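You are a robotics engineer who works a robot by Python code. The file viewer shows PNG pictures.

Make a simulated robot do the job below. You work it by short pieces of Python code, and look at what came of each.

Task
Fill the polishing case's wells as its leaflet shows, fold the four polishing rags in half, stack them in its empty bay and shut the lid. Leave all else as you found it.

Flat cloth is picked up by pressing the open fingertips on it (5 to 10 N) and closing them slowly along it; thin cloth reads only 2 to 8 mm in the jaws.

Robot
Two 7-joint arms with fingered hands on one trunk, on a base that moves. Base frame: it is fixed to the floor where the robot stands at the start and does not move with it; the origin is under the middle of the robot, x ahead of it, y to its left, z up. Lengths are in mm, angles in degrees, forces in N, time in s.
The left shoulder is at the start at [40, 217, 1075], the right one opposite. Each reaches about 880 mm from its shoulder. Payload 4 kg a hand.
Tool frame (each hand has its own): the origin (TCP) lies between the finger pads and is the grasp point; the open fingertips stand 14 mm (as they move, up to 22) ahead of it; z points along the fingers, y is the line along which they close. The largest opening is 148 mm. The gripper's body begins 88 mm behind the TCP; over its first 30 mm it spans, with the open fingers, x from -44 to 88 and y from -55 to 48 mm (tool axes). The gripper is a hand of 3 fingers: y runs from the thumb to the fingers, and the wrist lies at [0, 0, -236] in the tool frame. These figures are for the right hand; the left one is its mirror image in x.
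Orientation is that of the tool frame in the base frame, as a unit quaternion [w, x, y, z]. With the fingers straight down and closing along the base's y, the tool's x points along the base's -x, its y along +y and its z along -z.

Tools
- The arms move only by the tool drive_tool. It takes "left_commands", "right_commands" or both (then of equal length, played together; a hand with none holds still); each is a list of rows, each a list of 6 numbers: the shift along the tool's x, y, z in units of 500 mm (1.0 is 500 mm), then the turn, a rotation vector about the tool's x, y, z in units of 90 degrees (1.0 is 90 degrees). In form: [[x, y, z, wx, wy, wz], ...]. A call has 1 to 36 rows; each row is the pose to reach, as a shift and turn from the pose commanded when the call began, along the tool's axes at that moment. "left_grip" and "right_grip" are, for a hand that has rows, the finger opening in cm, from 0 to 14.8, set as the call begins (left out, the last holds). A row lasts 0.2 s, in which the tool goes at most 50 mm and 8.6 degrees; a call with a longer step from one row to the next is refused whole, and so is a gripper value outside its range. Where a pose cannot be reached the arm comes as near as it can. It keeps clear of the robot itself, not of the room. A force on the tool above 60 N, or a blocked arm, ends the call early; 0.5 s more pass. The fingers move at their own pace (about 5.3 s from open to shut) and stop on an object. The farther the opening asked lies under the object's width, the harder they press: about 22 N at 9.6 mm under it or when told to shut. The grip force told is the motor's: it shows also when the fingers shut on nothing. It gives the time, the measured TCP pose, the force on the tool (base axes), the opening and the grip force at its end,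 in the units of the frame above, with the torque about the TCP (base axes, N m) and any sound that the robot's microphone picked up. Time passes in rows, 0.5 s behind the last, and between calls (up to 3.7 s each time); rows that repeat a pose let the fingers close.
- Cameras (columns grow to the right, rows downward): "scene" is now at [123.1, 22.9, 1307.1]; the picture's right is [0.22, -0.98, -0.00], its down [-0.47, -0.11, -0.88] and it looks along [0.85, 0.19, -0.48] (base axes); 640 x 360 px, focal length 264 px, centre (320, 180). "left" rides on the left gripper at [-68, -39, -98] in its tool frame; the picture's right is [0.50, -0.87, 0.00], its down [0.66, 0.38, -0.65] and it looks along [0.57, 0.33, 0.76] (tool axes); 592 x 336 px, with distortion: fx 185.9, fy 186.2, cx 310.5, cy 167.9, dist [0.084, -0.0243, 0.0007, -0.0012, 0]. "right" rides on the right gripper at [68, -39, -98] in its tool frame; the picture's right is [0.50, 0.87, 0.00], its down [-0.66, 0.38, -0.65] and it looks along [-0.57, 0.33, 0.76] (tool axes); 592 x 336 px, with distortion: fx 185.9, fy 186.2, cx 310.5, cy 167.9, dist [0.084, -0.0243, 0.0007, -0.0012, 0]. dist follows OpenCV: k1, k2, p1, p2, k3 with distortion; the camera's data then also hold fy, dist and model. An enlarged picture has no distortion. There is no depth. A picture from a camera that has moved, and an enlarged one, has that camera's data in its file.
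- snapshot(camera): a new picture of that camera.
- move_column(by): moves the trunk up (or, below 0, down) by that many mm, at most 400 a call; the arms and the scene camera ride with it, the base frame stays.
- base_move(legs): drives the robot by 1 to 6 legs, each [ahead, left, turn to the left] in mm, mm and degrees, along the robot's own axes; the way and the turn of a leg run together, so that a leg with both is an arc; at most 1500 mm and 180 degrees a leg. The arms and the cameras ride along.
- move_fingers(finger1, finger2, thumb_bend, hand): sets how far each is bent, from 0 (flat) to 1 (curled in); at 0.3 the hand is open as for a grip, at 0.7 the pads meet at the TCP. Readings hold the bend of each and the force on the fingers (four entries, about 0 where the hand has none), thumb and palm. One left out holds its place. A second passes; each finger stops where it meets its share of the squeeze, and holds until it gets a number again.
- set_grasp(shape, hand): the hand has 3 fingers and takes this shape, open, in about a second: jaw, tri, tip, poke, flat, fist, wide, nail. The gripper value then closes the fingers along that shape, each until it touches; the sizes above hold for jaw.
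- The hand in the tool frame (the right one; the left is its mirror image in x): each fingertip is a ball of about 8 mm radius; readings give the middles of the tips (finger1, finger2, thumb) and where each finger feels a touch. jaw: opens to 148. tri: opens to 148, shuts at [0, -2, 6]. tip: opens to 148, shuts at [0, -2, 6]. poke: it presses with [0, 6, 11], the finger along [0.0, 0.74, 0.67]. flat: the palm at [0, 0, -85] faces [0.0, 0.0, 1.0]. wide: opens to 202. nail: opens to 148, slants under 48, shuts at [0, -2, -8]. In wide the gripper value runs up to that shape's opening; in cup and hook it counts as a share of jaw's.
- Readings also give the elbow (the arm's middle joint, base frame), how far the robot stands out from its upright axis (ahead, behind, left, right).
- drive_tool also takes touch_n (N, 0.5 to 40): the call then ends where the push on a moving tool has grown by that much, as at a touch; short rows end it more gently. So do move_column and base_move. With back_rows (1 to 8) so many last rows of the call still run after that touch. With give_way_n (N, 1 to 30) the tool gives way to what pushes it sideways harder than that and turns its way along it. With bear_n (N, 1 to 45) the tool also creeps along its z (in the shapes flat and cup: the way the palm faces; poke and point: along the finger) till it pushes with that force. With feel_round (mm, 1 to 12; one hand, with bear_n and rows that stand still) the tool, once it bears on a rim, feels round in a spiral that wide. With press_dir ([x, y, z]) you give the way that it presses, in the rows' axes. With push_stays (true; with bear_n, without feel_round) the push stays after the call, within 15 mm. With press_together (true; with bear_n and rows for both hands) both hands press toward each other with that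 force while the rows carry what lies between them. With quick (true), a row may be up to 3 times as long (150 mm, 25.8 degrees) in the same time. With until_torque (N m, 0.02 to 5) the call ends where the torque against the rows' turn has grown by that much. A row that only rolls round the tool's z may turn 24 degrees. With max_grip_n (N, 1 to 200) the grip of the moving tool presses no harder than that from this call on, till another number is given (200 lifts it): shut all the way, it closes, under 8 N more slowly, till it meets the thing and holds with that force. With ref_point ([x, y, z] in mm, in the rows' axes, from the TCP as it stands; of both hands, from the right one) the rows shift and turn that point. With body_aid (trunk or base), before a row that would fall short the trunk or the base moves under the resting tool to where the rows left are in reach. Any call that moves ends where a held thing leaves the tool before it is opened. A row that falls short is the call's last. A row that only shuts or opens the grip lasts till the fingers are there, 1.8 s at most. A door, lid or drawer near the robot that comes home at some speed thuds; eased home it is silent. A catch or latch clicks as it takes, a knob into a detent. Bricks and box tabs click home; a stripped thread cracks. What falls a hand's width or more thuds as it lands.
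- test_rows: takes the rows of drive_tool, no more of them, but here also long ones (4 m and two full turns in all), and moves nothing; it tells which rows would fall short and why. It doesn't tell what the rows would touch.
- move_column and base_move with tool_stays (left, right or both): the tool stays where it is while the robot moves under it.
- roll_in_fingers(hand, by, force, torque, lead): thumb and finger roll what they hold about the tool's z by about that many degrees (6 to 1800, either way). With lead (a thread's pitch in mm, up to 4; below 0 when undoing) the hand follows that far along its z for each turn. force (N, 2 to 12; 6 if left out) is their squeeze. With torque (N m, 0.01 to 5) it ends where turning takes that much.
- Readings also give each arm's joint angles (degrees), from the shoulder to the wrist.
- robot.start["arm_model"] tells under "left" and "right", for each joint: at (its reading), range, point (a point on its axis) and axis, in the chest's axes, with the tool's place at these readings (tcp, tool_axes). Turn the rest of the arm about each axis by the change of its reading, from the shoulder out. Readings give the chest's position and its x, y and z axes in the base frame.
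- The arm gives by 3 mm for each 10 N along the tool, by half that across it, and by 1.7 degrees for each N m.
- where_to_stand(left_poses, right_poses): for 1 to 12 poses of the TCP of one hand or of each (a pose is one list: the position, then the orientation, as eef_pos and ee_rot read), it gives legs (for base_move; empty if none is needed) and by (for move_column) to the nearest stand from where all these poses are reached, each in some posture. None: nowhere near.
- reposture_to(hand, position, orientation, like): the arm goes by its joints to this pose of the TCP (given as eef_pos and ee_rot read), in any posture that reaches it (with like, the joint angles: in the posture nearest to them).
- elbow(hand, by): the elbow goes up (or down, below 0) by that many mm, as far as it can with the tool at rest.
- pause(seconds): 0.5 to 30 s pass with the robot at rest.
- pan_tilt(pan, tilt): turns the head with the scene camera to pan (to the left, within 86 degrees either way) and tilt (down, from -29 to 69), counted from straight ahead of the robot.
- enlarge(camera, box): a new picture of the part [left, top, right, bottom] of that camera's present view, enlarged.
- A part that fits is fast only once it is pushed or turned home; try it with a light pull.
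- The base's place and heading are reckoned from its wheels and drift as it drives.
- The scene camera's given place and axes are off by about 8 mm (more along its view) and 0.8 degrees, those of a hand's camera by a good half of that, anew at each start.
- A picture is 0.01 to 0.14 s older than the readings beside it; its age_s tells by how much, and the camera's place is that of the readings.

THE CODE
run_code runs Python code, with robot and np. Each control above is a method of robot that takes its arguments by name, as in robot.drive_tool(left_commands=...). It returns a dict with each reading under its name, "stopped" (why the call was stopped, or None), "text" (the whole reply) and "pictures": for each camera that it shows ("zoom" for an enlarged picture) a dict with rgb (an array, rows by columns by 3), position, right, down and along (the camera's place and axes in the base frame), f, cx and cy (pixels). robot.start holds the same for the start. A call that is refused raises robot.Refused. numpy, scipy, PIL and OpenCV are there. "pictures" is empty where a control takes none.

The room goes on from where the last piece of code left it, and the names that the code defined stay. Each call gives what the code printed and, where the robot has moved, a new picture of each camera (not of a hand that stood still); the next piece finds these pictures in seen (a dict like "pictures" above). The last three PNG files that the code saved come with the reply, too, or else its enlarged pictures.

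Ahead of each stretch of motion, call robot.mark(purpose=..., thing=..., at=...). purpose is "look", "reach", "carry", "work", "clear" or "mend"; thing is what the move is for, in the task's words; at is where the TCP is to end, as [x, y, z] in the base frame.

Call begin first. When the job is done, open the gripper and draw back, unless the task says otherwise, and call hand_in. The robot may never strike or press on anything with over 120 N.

Request:
begin()

```text
The code runs in /workdir/runs/start0.
t: 0.0
left_eef_pos: [406.7, 255.9, 1103.9]
left_ee_rot: [-0.001, 0.0, 1.0, 0.0]
left_contact_force: [0.0, 0.0, 0.0]
left_wrist_torque: [0.0, 0.0, 0.0]
left_gripper_width: 147.8
left_grasp_force: 0.1
left_shape: jaw
left_bend: [0.3, 0.3, 0.3]
left_finger forces: [0.0, 0.0, 0.0, 0.0, 0.0, 0.0]
left_fingertips: [[-70.8, 40.9, 6.1], [70.5, 40.7, 6.0], [1.2, -82.4, 5.5]]
left_joint angles: [129.9, 47.8, -94.9, 103.3, -109.2, 136.6, -82.1]
left_elbow: [247.0, 467.0, 1244.0]
right_eef_pos: [429.7, -139.6, 1078.1]
right_ee_rot: [-0.001, 0.0, 1.0, 0.003]
right_contact_force: [0.0, 0.0, 0.0]
right_wrist_torque: [0.0, 0.0, 0.0]
right_gripper_width: 147.8
right_grasp_force: 0.1
right_shape: jaw
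right_bend: [0.3, 0.3, 0.3]
right_finger forces: [0.0, 0.1, 0.0, 0.0, 0.0, 0.0]
right_fingertips: [[71.1, 40.4, 6.3], [-70.9, 40.9, 5.6], [0.3, -82.0, 5.9]]
right_joint angles: [116.5, 32.3, -81.7, 101.0, -113.2, 135.2, 113.9]
right_elbow: [329.0, -387.0, 1223.0]
trunk travel left (down, up): [-244.0, 261.0]
robot x, y, heading: [2.8, 2.8, 0.0]
stands out: [510.0, 280.0, 540.0, 450.0]
chest position: [4.5, 0.5, 1074.0]
chest axes: [[1.0, 0.0, -0.0042], [0.0, 1.0, -0.0005], [0.0042, 0.0005, 1.0]]
head pan, tilt: [12.8, 28.6]
at 0 s; pictures: scene, right, left
```

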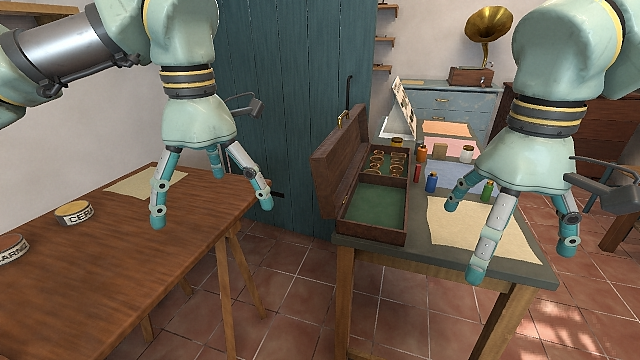

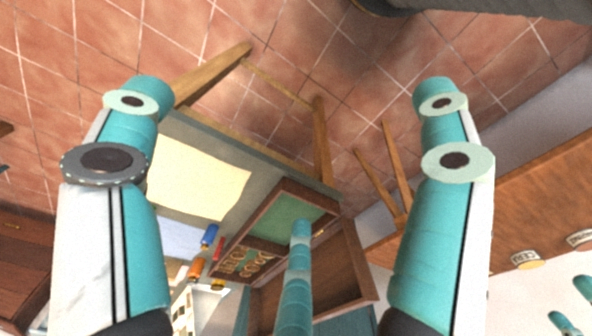

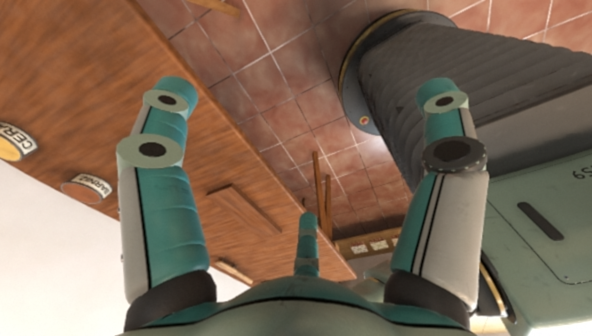

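```python
print(robot.start.keys())
import PIL.Image as I
r=robot.enlarge(camera="scene", box=[300,60,560,260])
print(r['text'])
r=robot.enlarge(camera="scene", box=[0,130,230,290])
r=robot.enlarge(camera="scene", box=[360,70,480,160])
print(robot.start['arm_model'])
print([m for m in dir(robot) if not m.startswith('_')])
```

```text
dict_keys(['stopped', 'text', 't', 'left_eef_pos', 'left_ee_rot', 'left_contact_force', 'left_wrist_torque', 'left_gripper_width', 'left_grasp_force', 'left_shape', 'left_bend', 'left_finger forces', 'left_fingertips', 'left_joint angles', 'left_elbow', 'right_eef_pos', 'right_ee_rot', 'right_contact_force', 'right_wrist_torque', 'right_gripper_width', 'right_grasp_force', 'right_shape', 'right_bend', 'right_finger forces', 'right_fingertips', 'right_joint angles', 'right_elbow', 'trunk travel left (down, up)', 'robot x, y, heading', 'stands out', 'chest position', 'chest axes', 'head pan, tilt', 'pictures', 'arm_model'])
1.80 times; it has an f, cx and cy of its own
{'left': {'at': [129.85, 47.76, -94.92, 103.33, -109.19, 136.64, -82.13], 'range': [[-66.0, 170.0], [-23.0, 147.0], [-147.0, 147.0], [2.0, 144.0], [-164.0, 164.0], [-164.0, 164.0], [-172.0, 172.0]], 'point': [[35.5, 145.9, 1.0], [35.5, 216.0, 1.1], [91.9, 297.1, 48.6], [242.0, 466.2, 171.6], [304.4, 410.1, 213.6], [395.8, 254.7, 270.0], [396.2, 254.7, 215.0]], 'axis': [[0.0, -1.0, -0.0005], [-0.644, -0.0004, 0.7651], [-0.5143, -0.7401, -0.4333], [0.5931, 0.058, -0.8031], [-0.4842, 0.8226, -0.2982], [0.1151, 0.8575, 0.5014], [-0.0072, -0.0004, 1.0]], 'slides': [False, False, False, False, False, False, False], 'tcp': [397.5, 254.8, 34.3], 'tool_axes': [[-1.0, 0.0001, -0.0072], [0.0001, 1.0, 0.0005], [0.0072, 0.0004, -1.0]]}, 'right': {'at': [116.47, 32.32, -81.68, 100.97, -113.21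, 135.19, 113.91], 'range': [[-66.0, 170.0], [-23.0, 147.0], [-147.0, 147.0], [2.0, 144.0], [-164.0, 164.0], [-164.0, 164.0], [-172.0, 172.0]], 'point': [[35.5, -147.0, 0.9], [35.5, -217.1, 0.9], [118.3, -275.7, 42.5], [323.5, -387.3, 150.5], [370.9, -316.3, 189.5], [419.3, -142.1, 244.0], [419.6, -141.8, 189.0]], 'axis': [[0.0, -1.0, -0.0005], [0.4495, 0.0005, -0.8933], [0.7549, -0.5349, 0.3796], [-0.5139, -0.1227, 0.849], [0.2564, 0.9225, 0.2885], [-0.3479, 0.7945, -0.4977], [0.0058, 0.0057, -1.0]], 'slides': [False, False, False, False, False, False, False], 'tcp': [420.7, -140.7, 8.3], 'tool_axes': [[-1.0, 0.0002, -0.0058], [0.0001, 1.0, 0.0057], [0.0058, 0.0057, -1.0]]}}
['Refused', 'start']
at 0 s; pictures: 002_zoom.png, 003_zoom.png, 004_zoom.png
```

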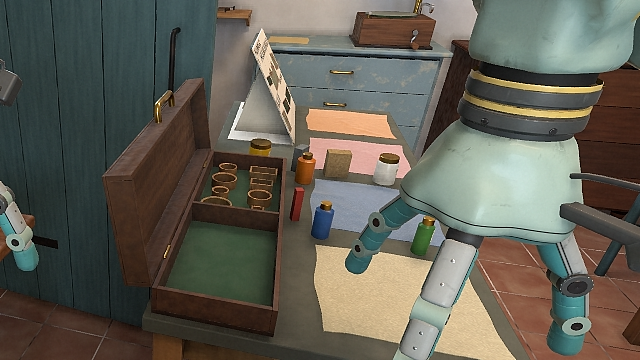

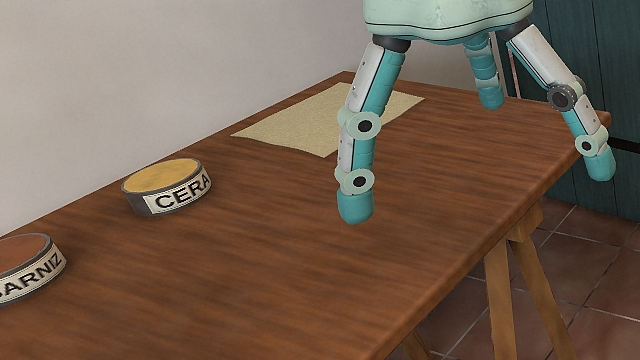

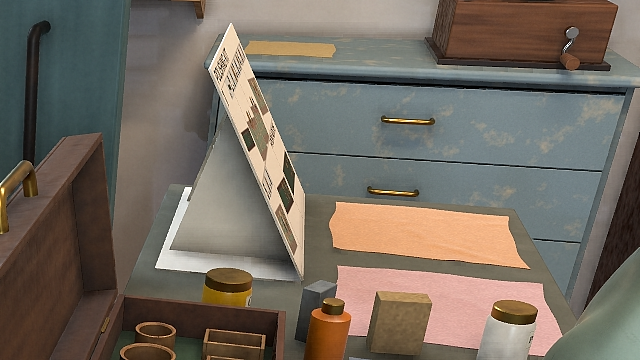

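```python
import numpy as np, cv2, PIL.Image as I
from scipy.spatial.transform import Rotation as R
np.set_printoptions(precision=1, suppress=True, linewidth=160)
P0=robot.start['pictures']
for k,v in P0.items(): print(k,{a:b for a,b in v.items() if a!='rgb'})
def ray(p,u,v):
    if 'dist' in p and p['dist'] is not None and np.any(p['dist']):
        K=np.array([[p['f'],0,p['cx']],[0,p.get('fy',p['f']),p['cy']],[0,0,1.]])
        x,y=cv2.undistortPointsIter(np.array([[[u,v]]],float),K,np.array(p['dist'],float),None,None,(3,50,1e-9))[0,0]
    else:
        x=(u-p['cx'])/p['f']; y=(v-p['cy'])/p.get('fy',p['f'])
    d=x*np.array(p['right'])+y*np.array(p['down'])+np.array(p['along'])
    return np.array(p['position'],float), d/np.linalg.norm(d)
def onz(p,u,v,z):
    o,d=ray(p,u,v); return o+d*(z-o[2])/d[2]
def proj(p,X):
    X=np.array(X,float)-np.array(p['position'])
    c=np.array([X@np.array(p['right']),X@np.array(p['down']),X@np.array(p['along'])])
    x,y=c[0]/c[2],c[1]/c[2]
    if 'dist' in p and p['dist'] is not None:
        k1,k2,p1,p2,k3=p['dist']; r2=x*x+y*y; s=1+k1*r2+k2*r2*r2+k3*r2**3
        x,y=x*s+2*p1*x*y+p2*(r2+2*x*x), y*s+p1*(r2+2*y*y)+2*p2*x*y
    return np.array([p['f']*x+p['cx'],p.get('fy',p['f'])*y+p['cy']])
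def tri(obs):
    A=np.zeros((3,3));b=np.zeros(3);rs=[ray(*o) for o in obs]
    for o,d in rs:
        M=np.eye(3)-np.outer(d,d);A+=M;b+=M@o
    X=np.linalg.solve(A,b)
    return X,[round(float(np.linalg.norm(np.cross(X-o,d))),1) for o,d in rs]
print(tri([(P0['scene'],427,196),(P0['right'],251,172)]))
print(tri([(P0['scene'],431,243),(P0['right'],159,133)]))
print(tri([(P0['scene'],332,239),(P0['right'],340,200)]))
robot.mark(purpose="look", thing="the floor in front of the table", at=[430,-140,1078])
r=robot.pan_tilt(pan=-55,tilt=35)
print(r['text'])
```

```text
scene {'position': array([ 123.1,   22.9, 1307.1]), 'right': array([ 0.2, -1. , -0. ]), 'down': array([-0.5, -0.1, -0.9]), 'along': array([ 0.9,  0.2, -0.5]), 'f': 263.5, 'cx': 320.0, 'cy': 180.0, 'age_s': 0.042}
right {'position': array([ 362. , -179.6, 1176.1]), 'right': array([-0.5,  0.9,  0. ]), 'down': array([0.7, 0.4, 0.7]), 'along': array([ 0.6,  0.3, -0.8]), 'f': 185.9, 'cx': 310.5, 'cy': 167.9, 'fy': 186.2, 'dist': array([ 0.1, -0. ,  0. , -0. ,  0. ]), 'model': 'radial', 'age_s': 0.044}
left {'position': array([ 473.9,  216.4, 1201.7]), 'right': array([-0.5, -0.9,  0. ]), 'down': array([-0.7,  0.4,  0.7]), 'along': array([-0.6,  0.3, -0.8]), 'f': 185.9, 'cx': 310.5, 'cy': 167.9, 'fy': 186.2, 'dist': array([ 0.1, -0. ,  0. , -0. ,  0. ]), 'model': 'radial', 'age_s': 0.038}
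(array([ 594.3, -125.5,  991.6]), [50.6, 50.6])
(array([  92.5,   -9.7, 1393.7]), [68.0, 68.0])
(array([693.9, 118.4, 807.5]), [7.6, 7.6])
t: 1.8
left_eef_pos: [407.0, 256.3, 1103.6]
left_ee_rot: [-0.001, 0.0, 1.0, -0.001]
left_contact_force: [-0.2, 0.0, -0.2]
left_wrist_torque: [0.0, -0.03, 0.0]
left_gripper_width: 147.8
left_grasp_force: 0.0
left_shape: jaw
left_bend: [0.3, 0.3, 0.3]
left_finger forces: [0.0, 0.0, 0.0, 0.0, 0.0, 0.1]
left_fingertips: [[-70.8, 40.9, 6.1], [70.5, 40.7, 6.0], [1.2, -82.4, 5.5]]
left_joint angles: [129.8, 47.8, -95.0, 103.3, -109.2, 136.6, -82.2]
left_elbow: [247.0, 467.0, 1244.0]
right_eef_pos: [430.0, -139.4, 1078.0]
right_ee_rot: [-0.002, 0.0, 1.0, 0.002]
right_contact_force: [0.0, 0.0, 0.0]
right_wrist_torque: [0.0, 0.0, 0.0]
right_gripper_width: 147.8
right_grasp_force: 0.0
right_shape: jaw
right_bend: [0.3, 0.3, 0.3]
right_finger forces: [0.0, 0.0, 0.0, 0.0, 0.0, 0.1]
right_fingertips: [[71.1, 40.4, 6.3], [-70.9, 40.9, 5.6], [0.3, -82.0, 5.9]]
right_joint angles: [116.5, 32.2, -81.7, 100.8, -113.2, 135.2, 113.8]
right_elbow: [329.0, -386.0, 1223.0]
trunk travel left (down, up): [-244.0, 261.0]
robot x, y, heading: [2.8, 2.8, 0.0]
stands out: [510.0, 280.0, 540.0, 450.0]
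chest position: [4.5, 0.5, 1074.0]
chest axes: [[1.0, 0.0, -0.0042], [0.0, 1.0, -0.0005], [0.0042, 0.0005, 1.0]]
head pan, tilt: [-55.0, 35.0]
at 2 s; pictures: scene
```

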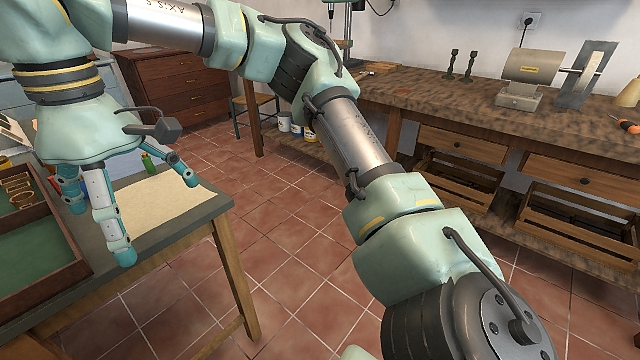

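```python
S1=seen['scene']
print({a:b for a,b in S1.items() if a!='rgb'})
for n,uv in dict(leg=(257,341),benchleg=(260,156),chest=(165,138),chest2=(232,118),bench_low=(520,247),bench_low2=(330,172),crate=(640,292)).items():
    print(n,onz(S1,*uv,0))
S0=P0['scene']
print(tri([(S0,559,284),(S1,234,200)]))
print(tri([(S0,332,239),(P0['right'],340,200)]))
print(tri([(S0,427,196),(P0['right'],222,222)]))
print(tri([(S0,431,243),(P0['right'],251,172)]))
print(tri([(S0,542,264),(S1,218,194)]))
for z in (750,800,850):
    print(z,[onz(S0,*uv,z) for uv in [(559,284),(332,239),(476,122)]])
I.fromarray(S1['rgb']).resize((1280,720),I.LANCZOS).save('a.png')
I.fromarray(S0['rgb']).resize((1280,720),I.LANCZOS).save('b.png')
```

```text
{'position': array([  80.8,  -78.5, 1296.2]), 'right': array([-0.8, -0.6,  0. ]), 'down': array([-0.3,  0.5, -0.8]), 'along': array([ 0.5, -0.7, -0.6]), 'f': 263.5, 'cx': 320.0, 'cy': 180.0, 'age_s': 0.033}
leg [ 635.2 -376.3    0. ]
benchleg [ 1848.9 -1585.8     0. ]
chest [ 2986.6 -1263.1     0. ]
chest2 [ 2845.7 -2070.      0. ]
bench_low [ -315.7 -1718.      0. ]
bench_low2 [ 1132.5 -1744.2     0. ]
crate [ -862.7 -1727.2     0. ]
(array([ 719.2, -480.6,  730.7]), [6.8, 6.8])
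(array([693.9, 118.4, 807.5]), [7.6, 7.6])
(array([ 929.3, -159.8,  840.2]), [3.5, 3.5])
(array([ 717.8, -149. ,  815.6]), [0.5, 0.5])
(array([ 775.2, -462. ,  742.3]), [6.1, 6.1])
750 [array([ 708.6, -469.7,  750. ]), array([747.1, 126.6, 750. ]), array([2222.2, -669.9,  750. ])]
800 [array([ 656. , -425.5,  800. ]), array([691.1, 117.3, 800. ]), array([2033.8, -607.7,  800. ])]
850 [array([ 603.5, -381.3,  850. ]), array([635.1, 108. , 850. ]), array([1845.4, -545.6,  850. ])]
at 2 s; pictures: a.png, b.png
```

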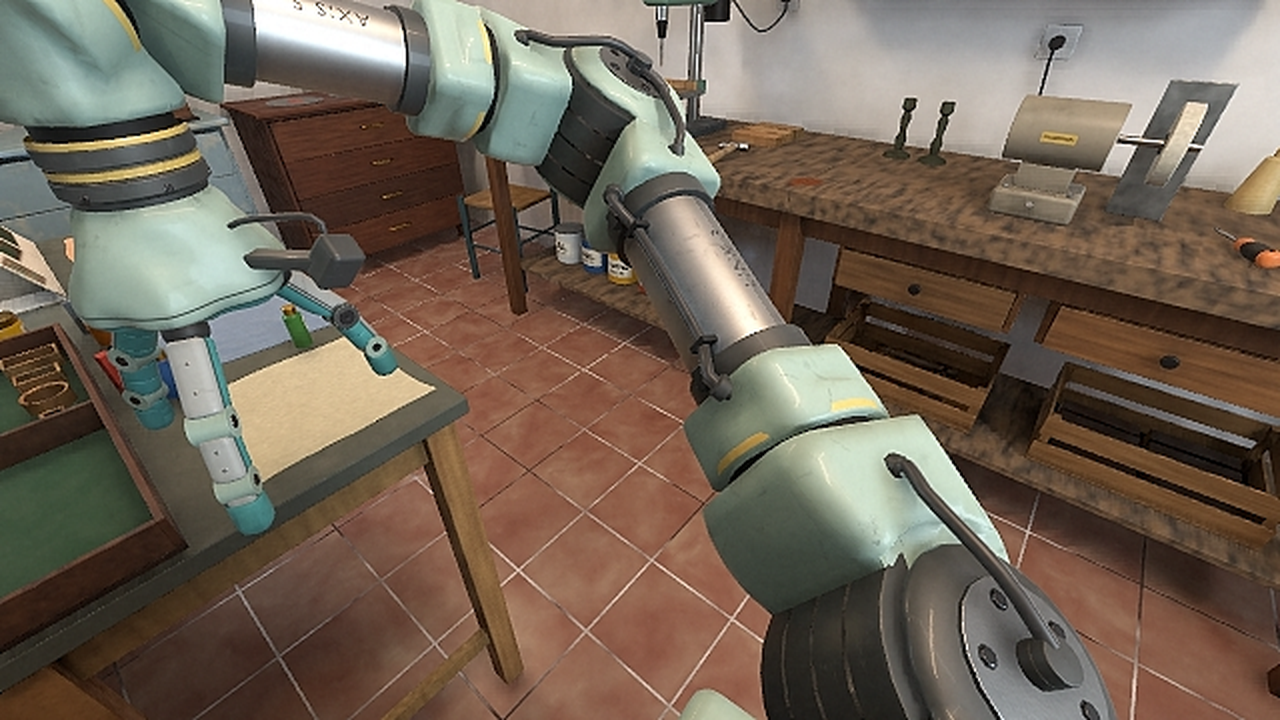

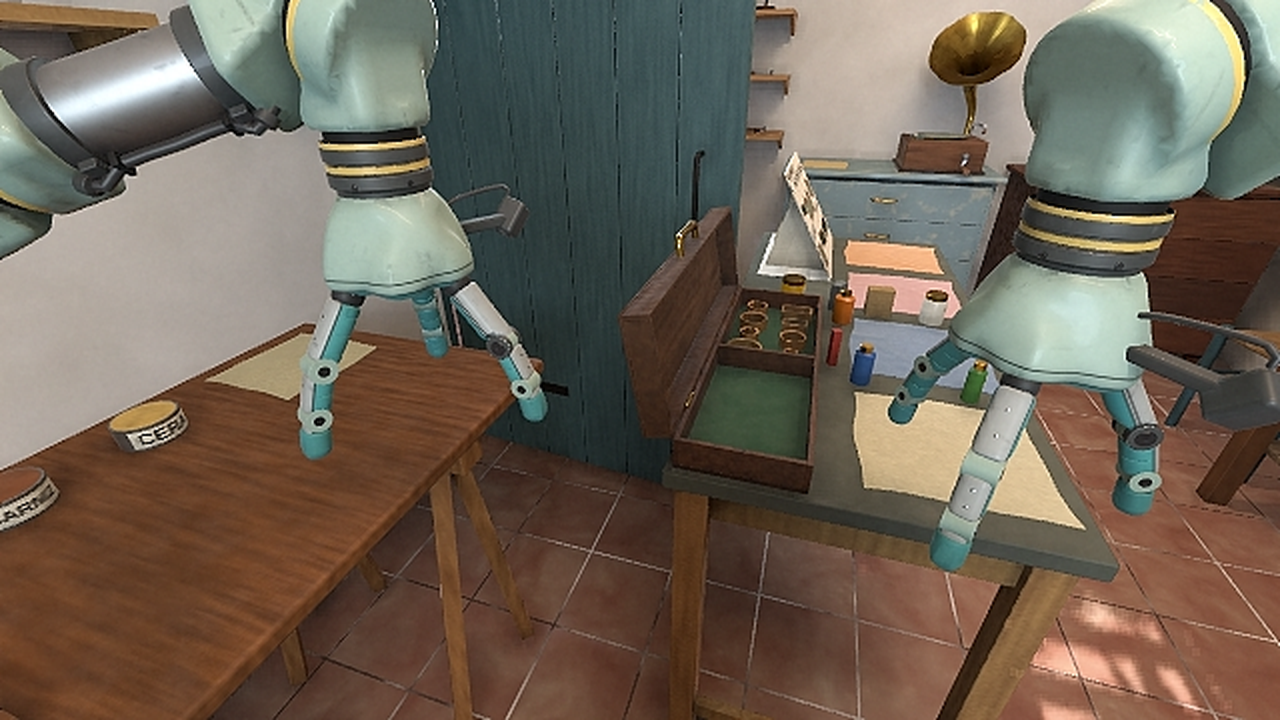

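```python
def leg_to(p0,p1):
    th=np.radians(p1[2]-p0[2]); h=np.radians(p0[2])
    d=np.array([[np.cos(h),np.sin(h)],[-np.sin(h),np.cos(h)]])@(np.array(p1[:2],float)-np.array(p0[:2],float))
    if abs(th)<1e-6: return [float(d[0]),float(d[1]),0.0]
    V=np.array([[np.sin(th),-(1-np.cos(th))],[1-np.cos(th),np.sin(th)]])/th
    a=np.linalg.solve(V,d); return [float(a[0]),float(a[1]),float(np.degrees(th))]
l1=leg_to([3,3,0],[330,-850,25]); print(l1)
robot.mark(purpose="reach", thing="the table with the polishing case", at=[1340,-350,1078])
r=robot.base_move(legs=[l1])
print(r['stopped'],r['robot x, y, heading'])
p=r['robot x, y, heading']
if r['stopped'] is None and abs(p[0]-330)<60 and abs(p[1]+850)<60:
    r=robot.base_move(legs=[leg_to(p,[1200,-780,90])])
    print(r['stopped'],r['robot x, y, heading'])
r=robot.pan_tilt(pan=0,tilt=38)
print(r['text'])
```

```text
[135.6997160138713, -910.763931719993, 25.0]
None [331.3, -871.9, 25.0]
None [1193.9, -763.5, 92.5]
t: 13.4
left_eef_pos: [920.8, -369.6, 1103.9]
left_ee_rot: [0.0, 0.724, -0.69, 0.001]
left_contact_force: [0.0, -0.1, 0.1]
left_wrist_torque: [0.02, 0.02, 0.0]
left_gripper_width: 147.8
left_grasp_force: 0.1
left_shape: jaw
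left_bend: [0.3, 0.3, 0.3]
left_finger forces: [0.0, 0.0, 0.0, 0.0, 0.0, 0.0]
left_fingertips: [[-70.8, 40.9, 6.1], [70.5, 40.7, 6.0], [1.2, -82.4, 5.5]]
left_joint angles: [129.8, 47.7, -94.9, 103.3, -109.2, 136.7, -82.2]
left_elbow: [718.0, -539.0, 1244.0]
right_eef_pos: [1314.6, -327.3, 1078.2]
right_ee_rot: [0.002, 0.724, -0.69, 0.0]
right_contact_force: [0.0, 0.3, 0.0]
right_wrist_torque: [-0.03, -0.02, 0.0]
right_gripper_width: 147.8
right_grasp_force: 0.0
right_shape: jaw
right_bend: [0.3, 0.3, 0.3]
right_finger forces: [0.0, 0.1, 0.0, 0.1, 0.0, 0.0]
right_fingertips: [[71.1, 40.4, 6.3], [-70.9, 40.9, 5.6], [0.3, -82.0, 5.9]]
right_joint angles: [116.5, 32.3, -81.7, 100.9, -113.2, 135.2, 113.8]
right_elbow: [1566.0, -416.0, 1224.0]
trunk travel left (down, up): [-244.0, 261.0]
robot x, y, heading: [1193.9, -763.5, 92.5]
stands out: [510.0, 280.0, 540.0, 450.0]
chest position: [1195.4, -759.0, 1074.0]
chest axes: [[-0.0488, 0.9988, -0.0042], [-0.9988, -0.0488, -0.0005], [-0.0007, 0.0041, 1.0]]
head pan, tilt: [0.0, 38.1]
at 13 s; pictures: scene, right, left
```

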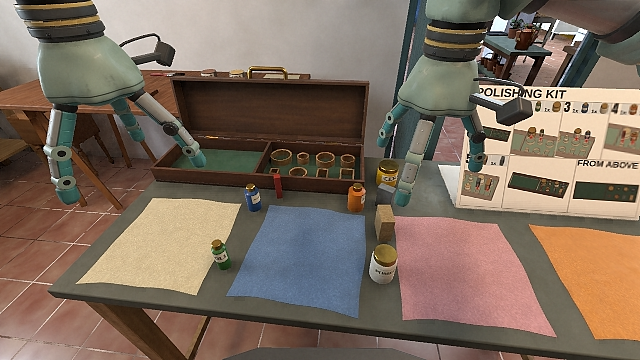

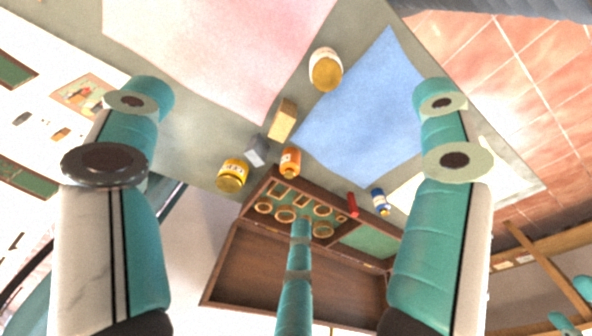

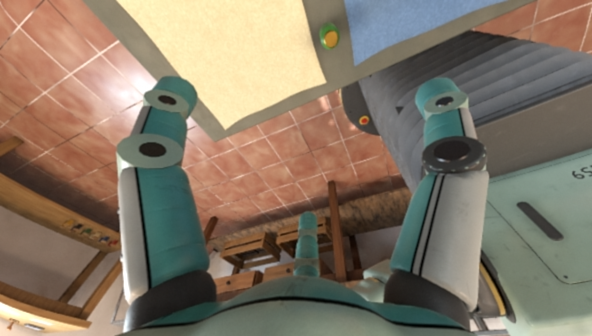

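```python
S2=seen['scene']; R2=seen['right']; L2=seen['left']
Z1=robot.enlarge(camera="scene", box=[440,85,640,220])['pictures']['zoom']
Z2=robot.enlarge(camera="scene", box=[255,130,375,200])['pictures']['zoom']
Z3=robot.enlarge(camera="scene", box=[200,150,440,290])['pictures']['zoom']
print({a:b for a,b in S2.items() if a!='rgb'})
print({a:b for a,b in Z1.items() if a!='rgb'}, Z1['rgb'].shape)
```

```text
{'position': array([1189.7, -643.7, 1290.9]), 'right': array([1., 0., 0.]), 'down': array([ 0. , -0.6, -0.8]), 'along': array([-0. ,  0.8, -0.6]), 'f': 263.5, 'cx': 320.0, 'cy': 180.0, 'age_s': 0.034}
{'position': array([1189.7, -643.7, 1290.9]), 'right': array([1., 0., 0.]), 'down': array([ 0. , -0.6, -0.8]), 'along': array([-0. ,  0.8, -0.6]), 'f': 702.7, 'cx': -213.3, 'cy': 253.3, 'age_s': 0.034} (360, 640, 3)
at 13 s; pictures: 011_zoom.png, 012_zoom.png, 013_zoom.png
```

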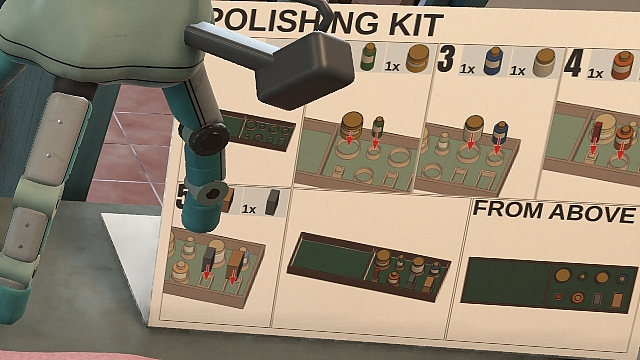

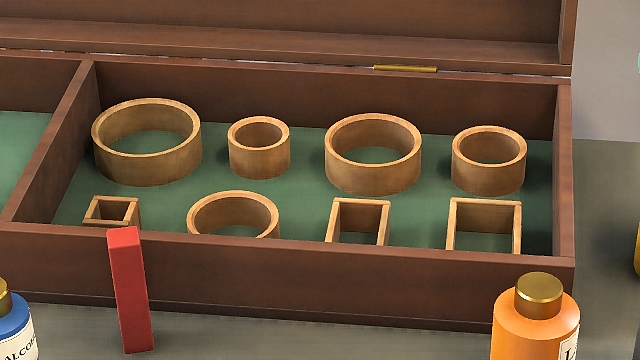

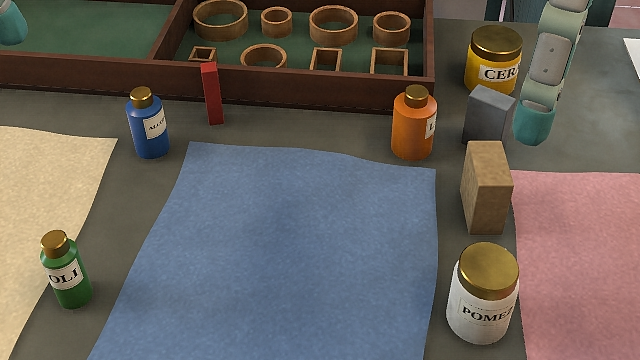

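```python
robot.mark(purpose="look", thing="leaflet", at=[1315,-327,1078])
r=robot.pan_tilt(pan=-35,tilt=30)
S3=r['pictures']['scene'] if 'scene' in r['pictures'] else None
print(r['pictures'].keys())
```

```text
dict_keys([])
at 15 s; pictures: scene
```

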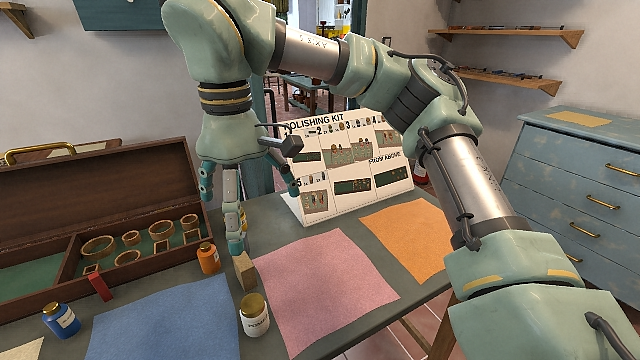

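```python
S3=seen['scene']
def zoom(cam,box,name=None,s=2):
    z=robot.enlarge(camera=cam,box=box)['pictures']['zoom']
    if name:
        im=I.fromarray(z['rgb']); im.resize((im.width*s,im.height*s),I.LANCZOS).save(name)
    return z
zoom('scene',[305,110,411,170],'a.png')
zoom('scene',[330,150,420,200],'b.png')
zoom('scene',[275,160,375,225],'c.png');
```

```text
at 15 s; pictures: a.png, b.png, c.png
```

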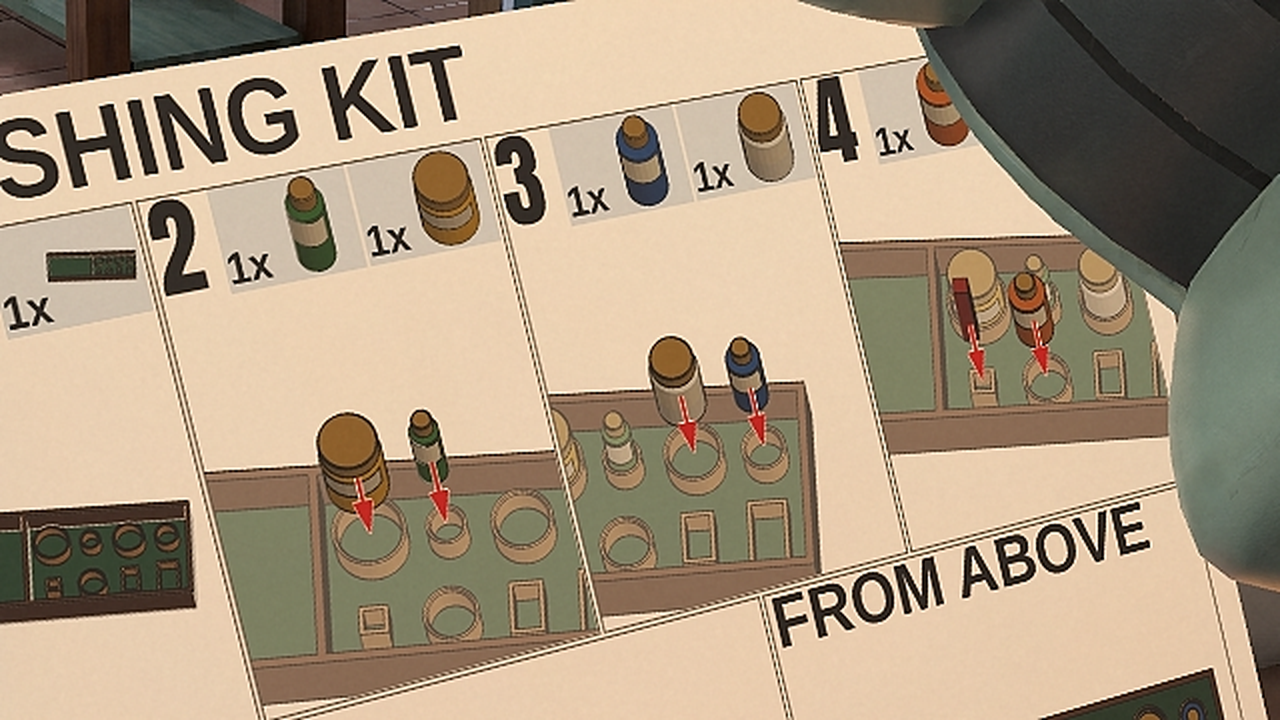

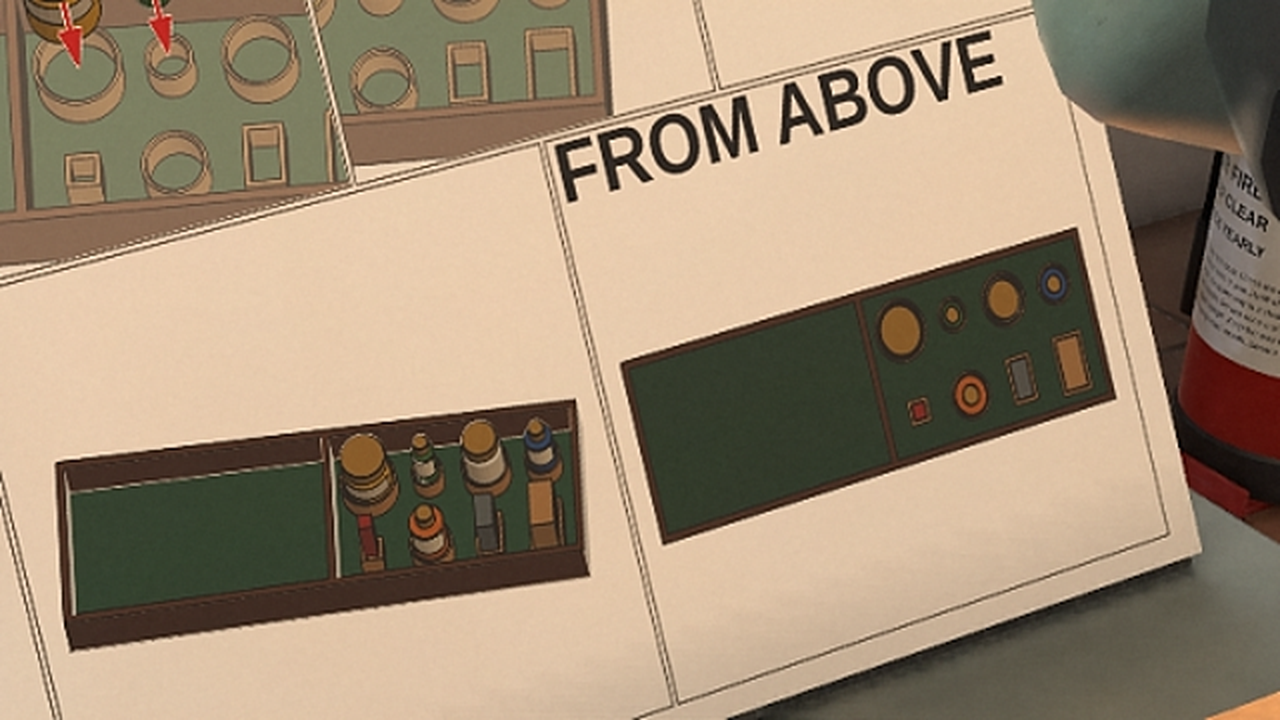

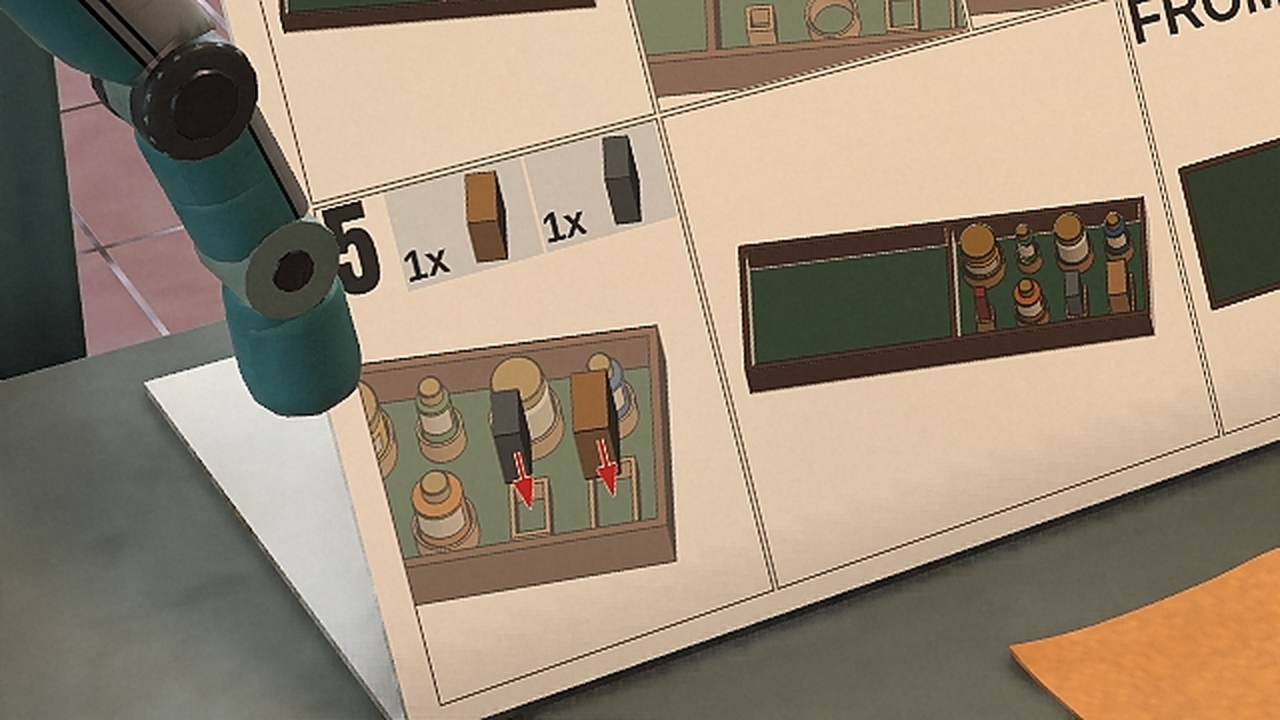

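```python
robot.mark(purpose="look", thing="polishing case", at=[1315,-327,1078])
r=robot.pan_tilt(pan=4,tilt=42)
last=r
S4=robot.snapshot(camera='scene')['pictures']['scene']
I.fromarray(S4['rgb']).resize((1280,720),I.LANCZOS).save('a.png')
R4=robot.snapshot(camera='right')['pictures']['right']
zr=zoom('right',[200,130,400,260],'b.png')
print({a:b for a,b in zr.items() if a!='rgb'},zr['rgb'].shape)
```

```text
{'position': array([1357.7, -393.2, 1176.2]), 'right': array([-0.8, -0.5,  0. ]), 'down': array([-0.4,  0.6,  0.7]), 'along': array([-0.4,  0.5, -0.8]), 'f': 486.6, 'cx': 321.4, 'cy': 98.6, 'age_s': 0.032} (335, 592, 3)
at 16 s; pictures: scene, a.png, b.png
```

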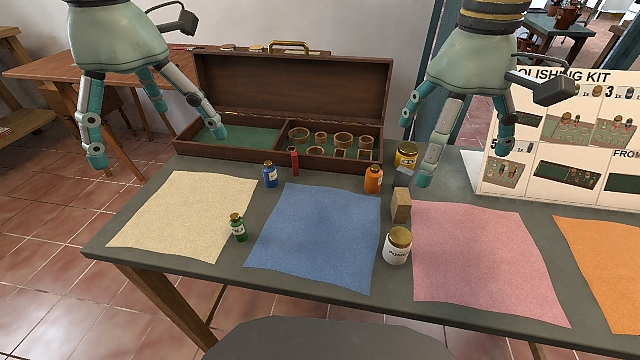

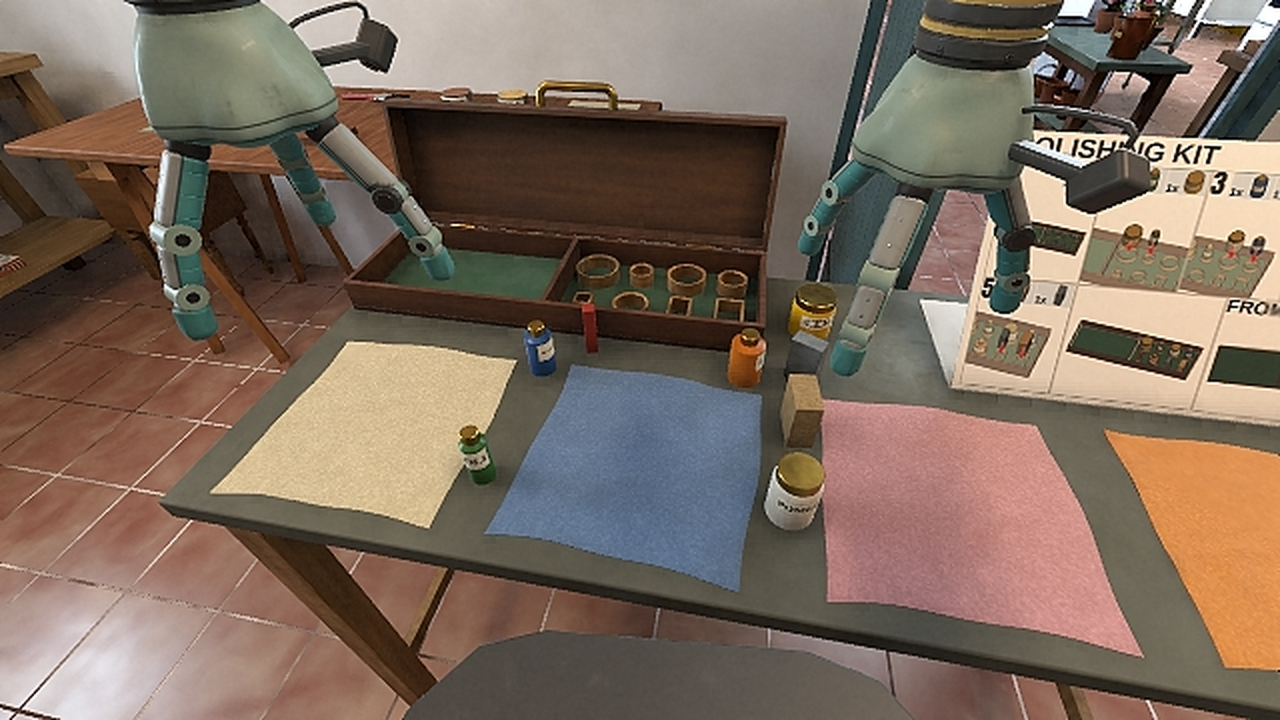

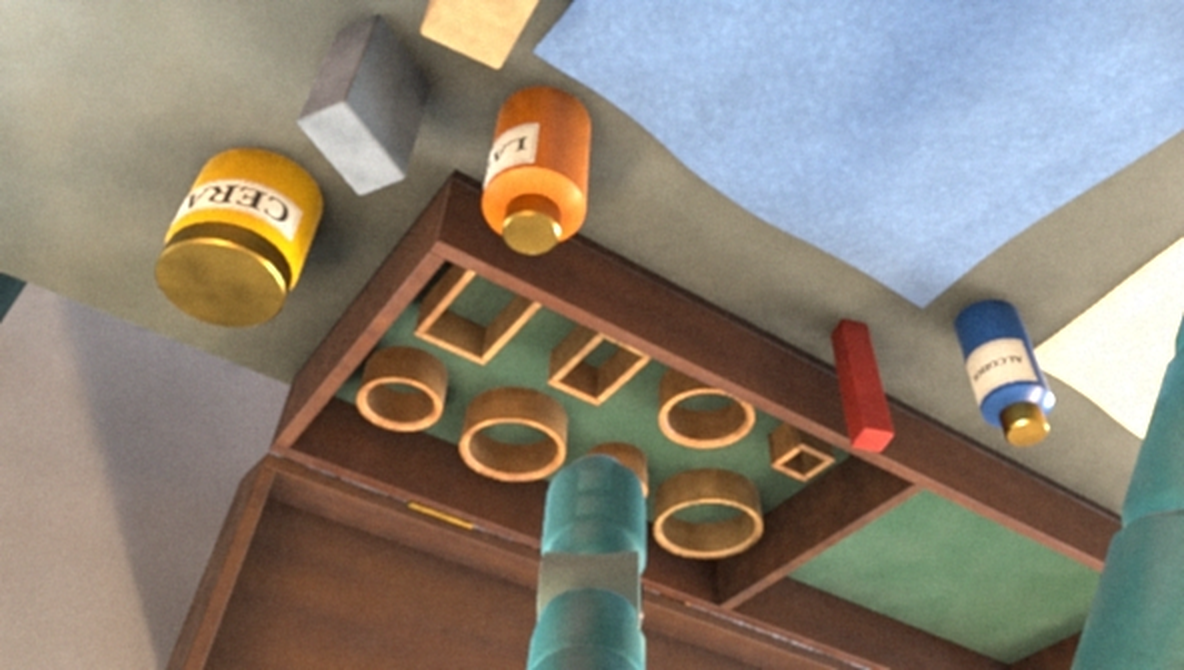

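```python
from PIL import ImageDraw
def show(p,name,s=2,grid=True,pts=None,crop=None):
    im=I.fromarray(p['rgb']); 
    if crop is None: crop=(0,0,im.width,im.height)
    im=im.crop(crop); im=im.resize((int(im.width*s),int(im.height*s)),I.LANCZOS)
    d=ImageDraw.Draw(im)
    if pts is not None:
        for X in pts:
            X=np.array(X,float)
            if X.ndim==1:
                u,v=(proj(p,X)-np.array(crop[:2])+0.0)*s
                d.line([u-5,v,u+5,v],fill=(255,0,255)); d.line([u,v-5,u,v+5],fill=(255,0,255))
            else:
                uv=[tuple((proj(p,x)-np.array(crop[:2]))*s) for x in X]
                d.line(uv,fill=(0,255,255))
    im.save(name)
ZR_a=zr
ZS_a=zoom('scene',[275,110,395,177.5],'a.png')
ZS_b=zoom('scene',[340,135,460,202.5],'b.png')
ZS_c=zoom('scene',[165,95,315,179],'c.png')
```

```text
at 16 s; pictures: a.png, b.png, c.png
```

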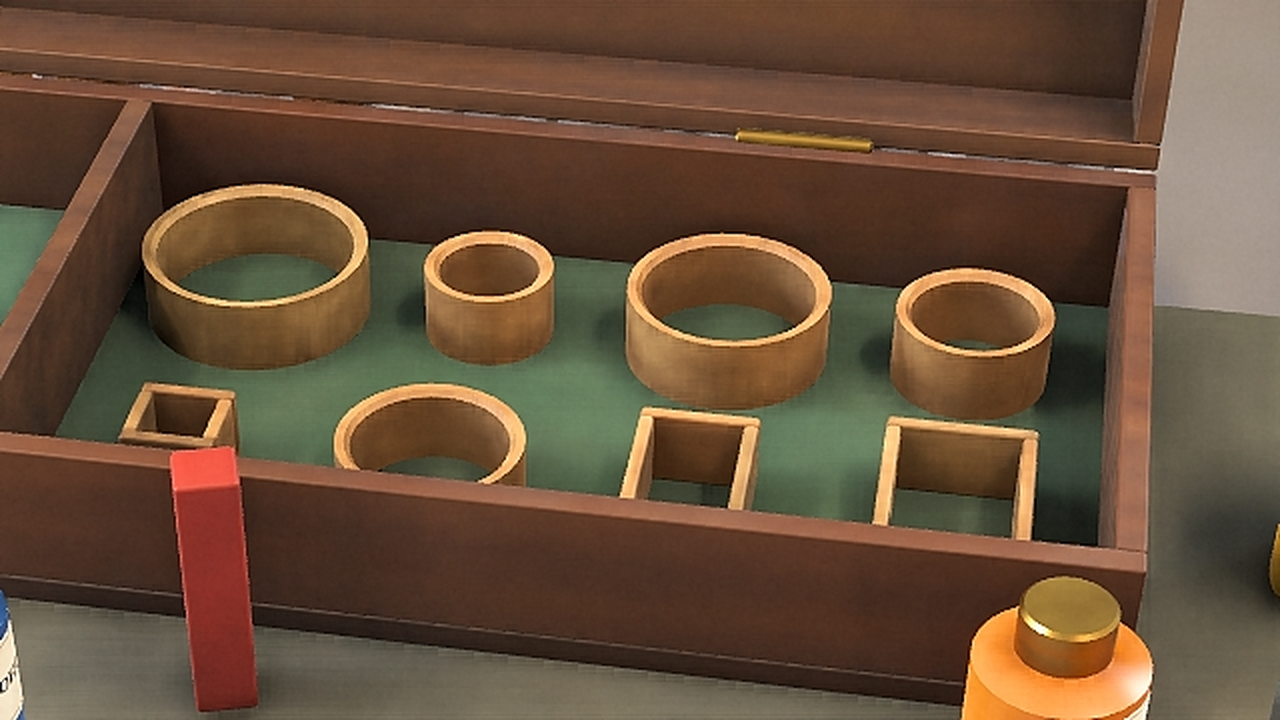

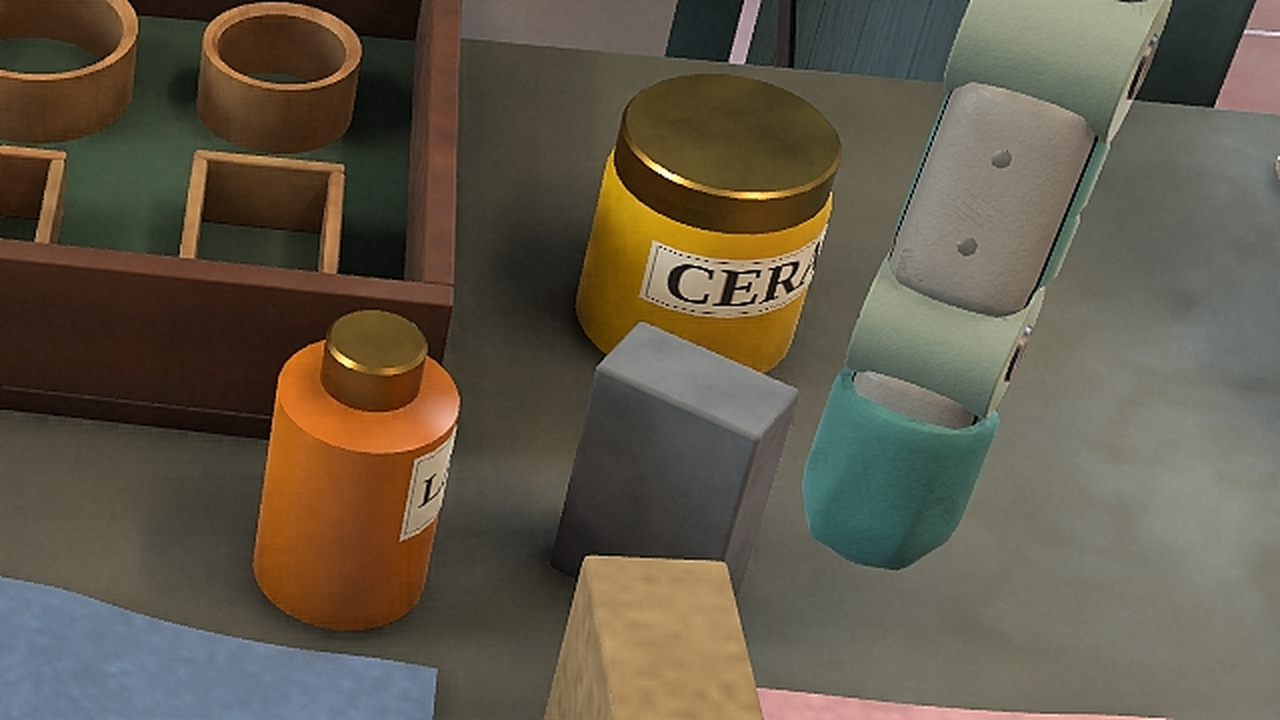

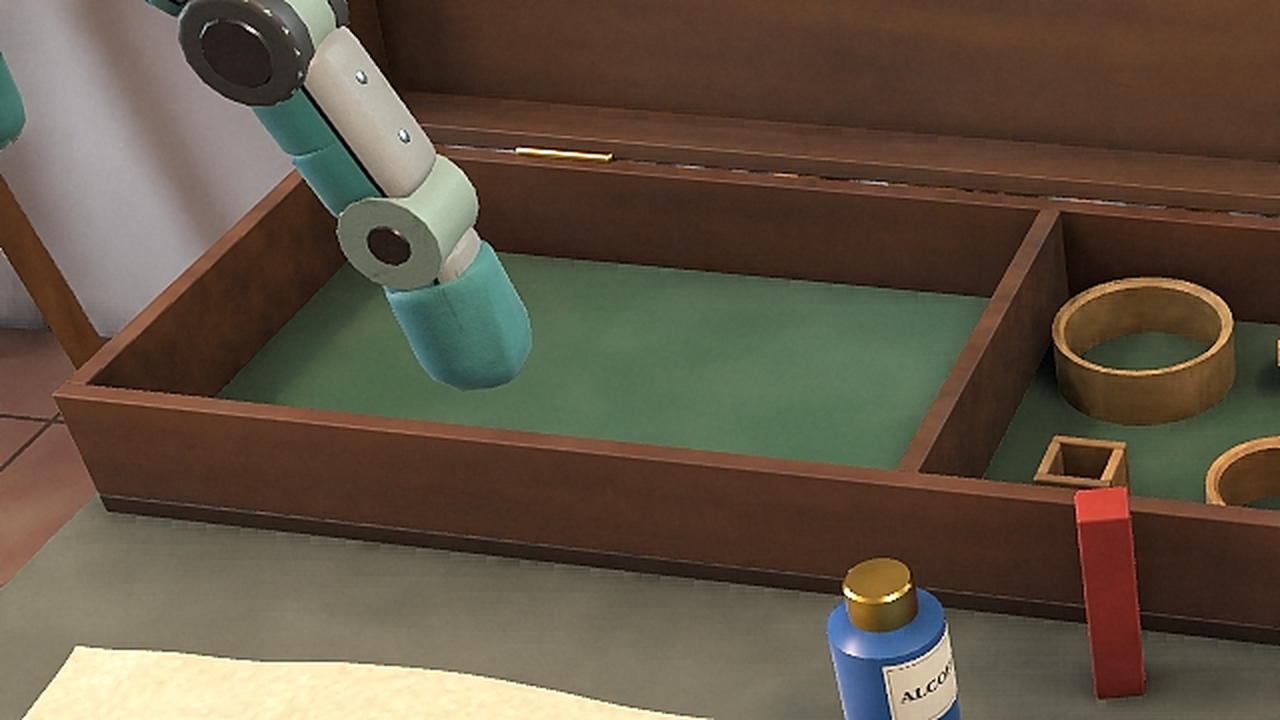

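```python
def T2(*obs): return tri([(p,u/2,v/2) for p,u,v in obs])
F=dict(
w1=[(ZS_a,256,245),(ZR_a,708,524)],w3=[(ZS_a,729,290),(ZR_a,513,447)],w4=[(ZS_a,975,312),(ZR_a,401,404)],
w5=[(ZS_a,178,415),(ZR_a,804,461)],w6=[(ZS_a,430,438),(ZR_a,707,418)],
cFR=[(ZS_a,1146,571),(ZR_a,436,243)],cBR=[(ZS_a,1156,175),(ZR_a,272,450)],
red=[(ZS_a,204,468),(ZR_a,873,440)],orange=[(ZS_a,1069,607),(ZR_a,531,232)],yellow=[(ZS_b,730,134),(ZR_a,221,280)],
grey=[(ZS_b,697,380),(ZR_a,352,146)],blue=[(ZS_c,878,580),(ZR_a,1027,429)],ragB=[(ZS_b,437,668),(ZR_a,534,51)],
hinge=[(ZS_a,804,141),(ZR_a,441,516)])
for k,o in F.items(): print(k,*T2(*o))
ZS_d=zoom('scene',[190,195,310,262.5],'a.png')
ZS_e=zoom('scene',[330,185,480,269],'b.png')
ZS_f=zoom('scene',[170,30,410,165],'c.png')
```

```text
w1 [1038.    26.5  859.6] [4.8, 4.8]
w3 [1171.8   22.6  857.3] [4.6, 4.6]
w4 [1239.4   19.3  857.7] [4.8, 4.8]
w5 [1032.1  -56.8  860.2] [5.5, 5.5]
w6 [1098.4  -57.8  858.7] [5.0, 5.0]
cFR [1276.5 -106.1  868.9] [4.2, 4.2]
cBR [1287.6   60.4  879.8] [4.7, 4.7]
red [1055.6 -129.6  898.7] [5.4, 5.4]
orange [1253.6 -153.3  893. ] [3.3, 3.3]
yellow [1347.   -44.3  879.2] [2.7, 2.7]
grey [1327.2 -142.9  879. ] [2.4, 2.4]
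blue [1001.9 -175.4  900.7] [4.6, 4.6]
ragB [1275.9 -184.5  822.8] [2.7, 2.7]
hinge [1189.6   67.2  881.1] [5.7, 5.7]
at 16 s; pictures: a.png, b.png, c.png
```

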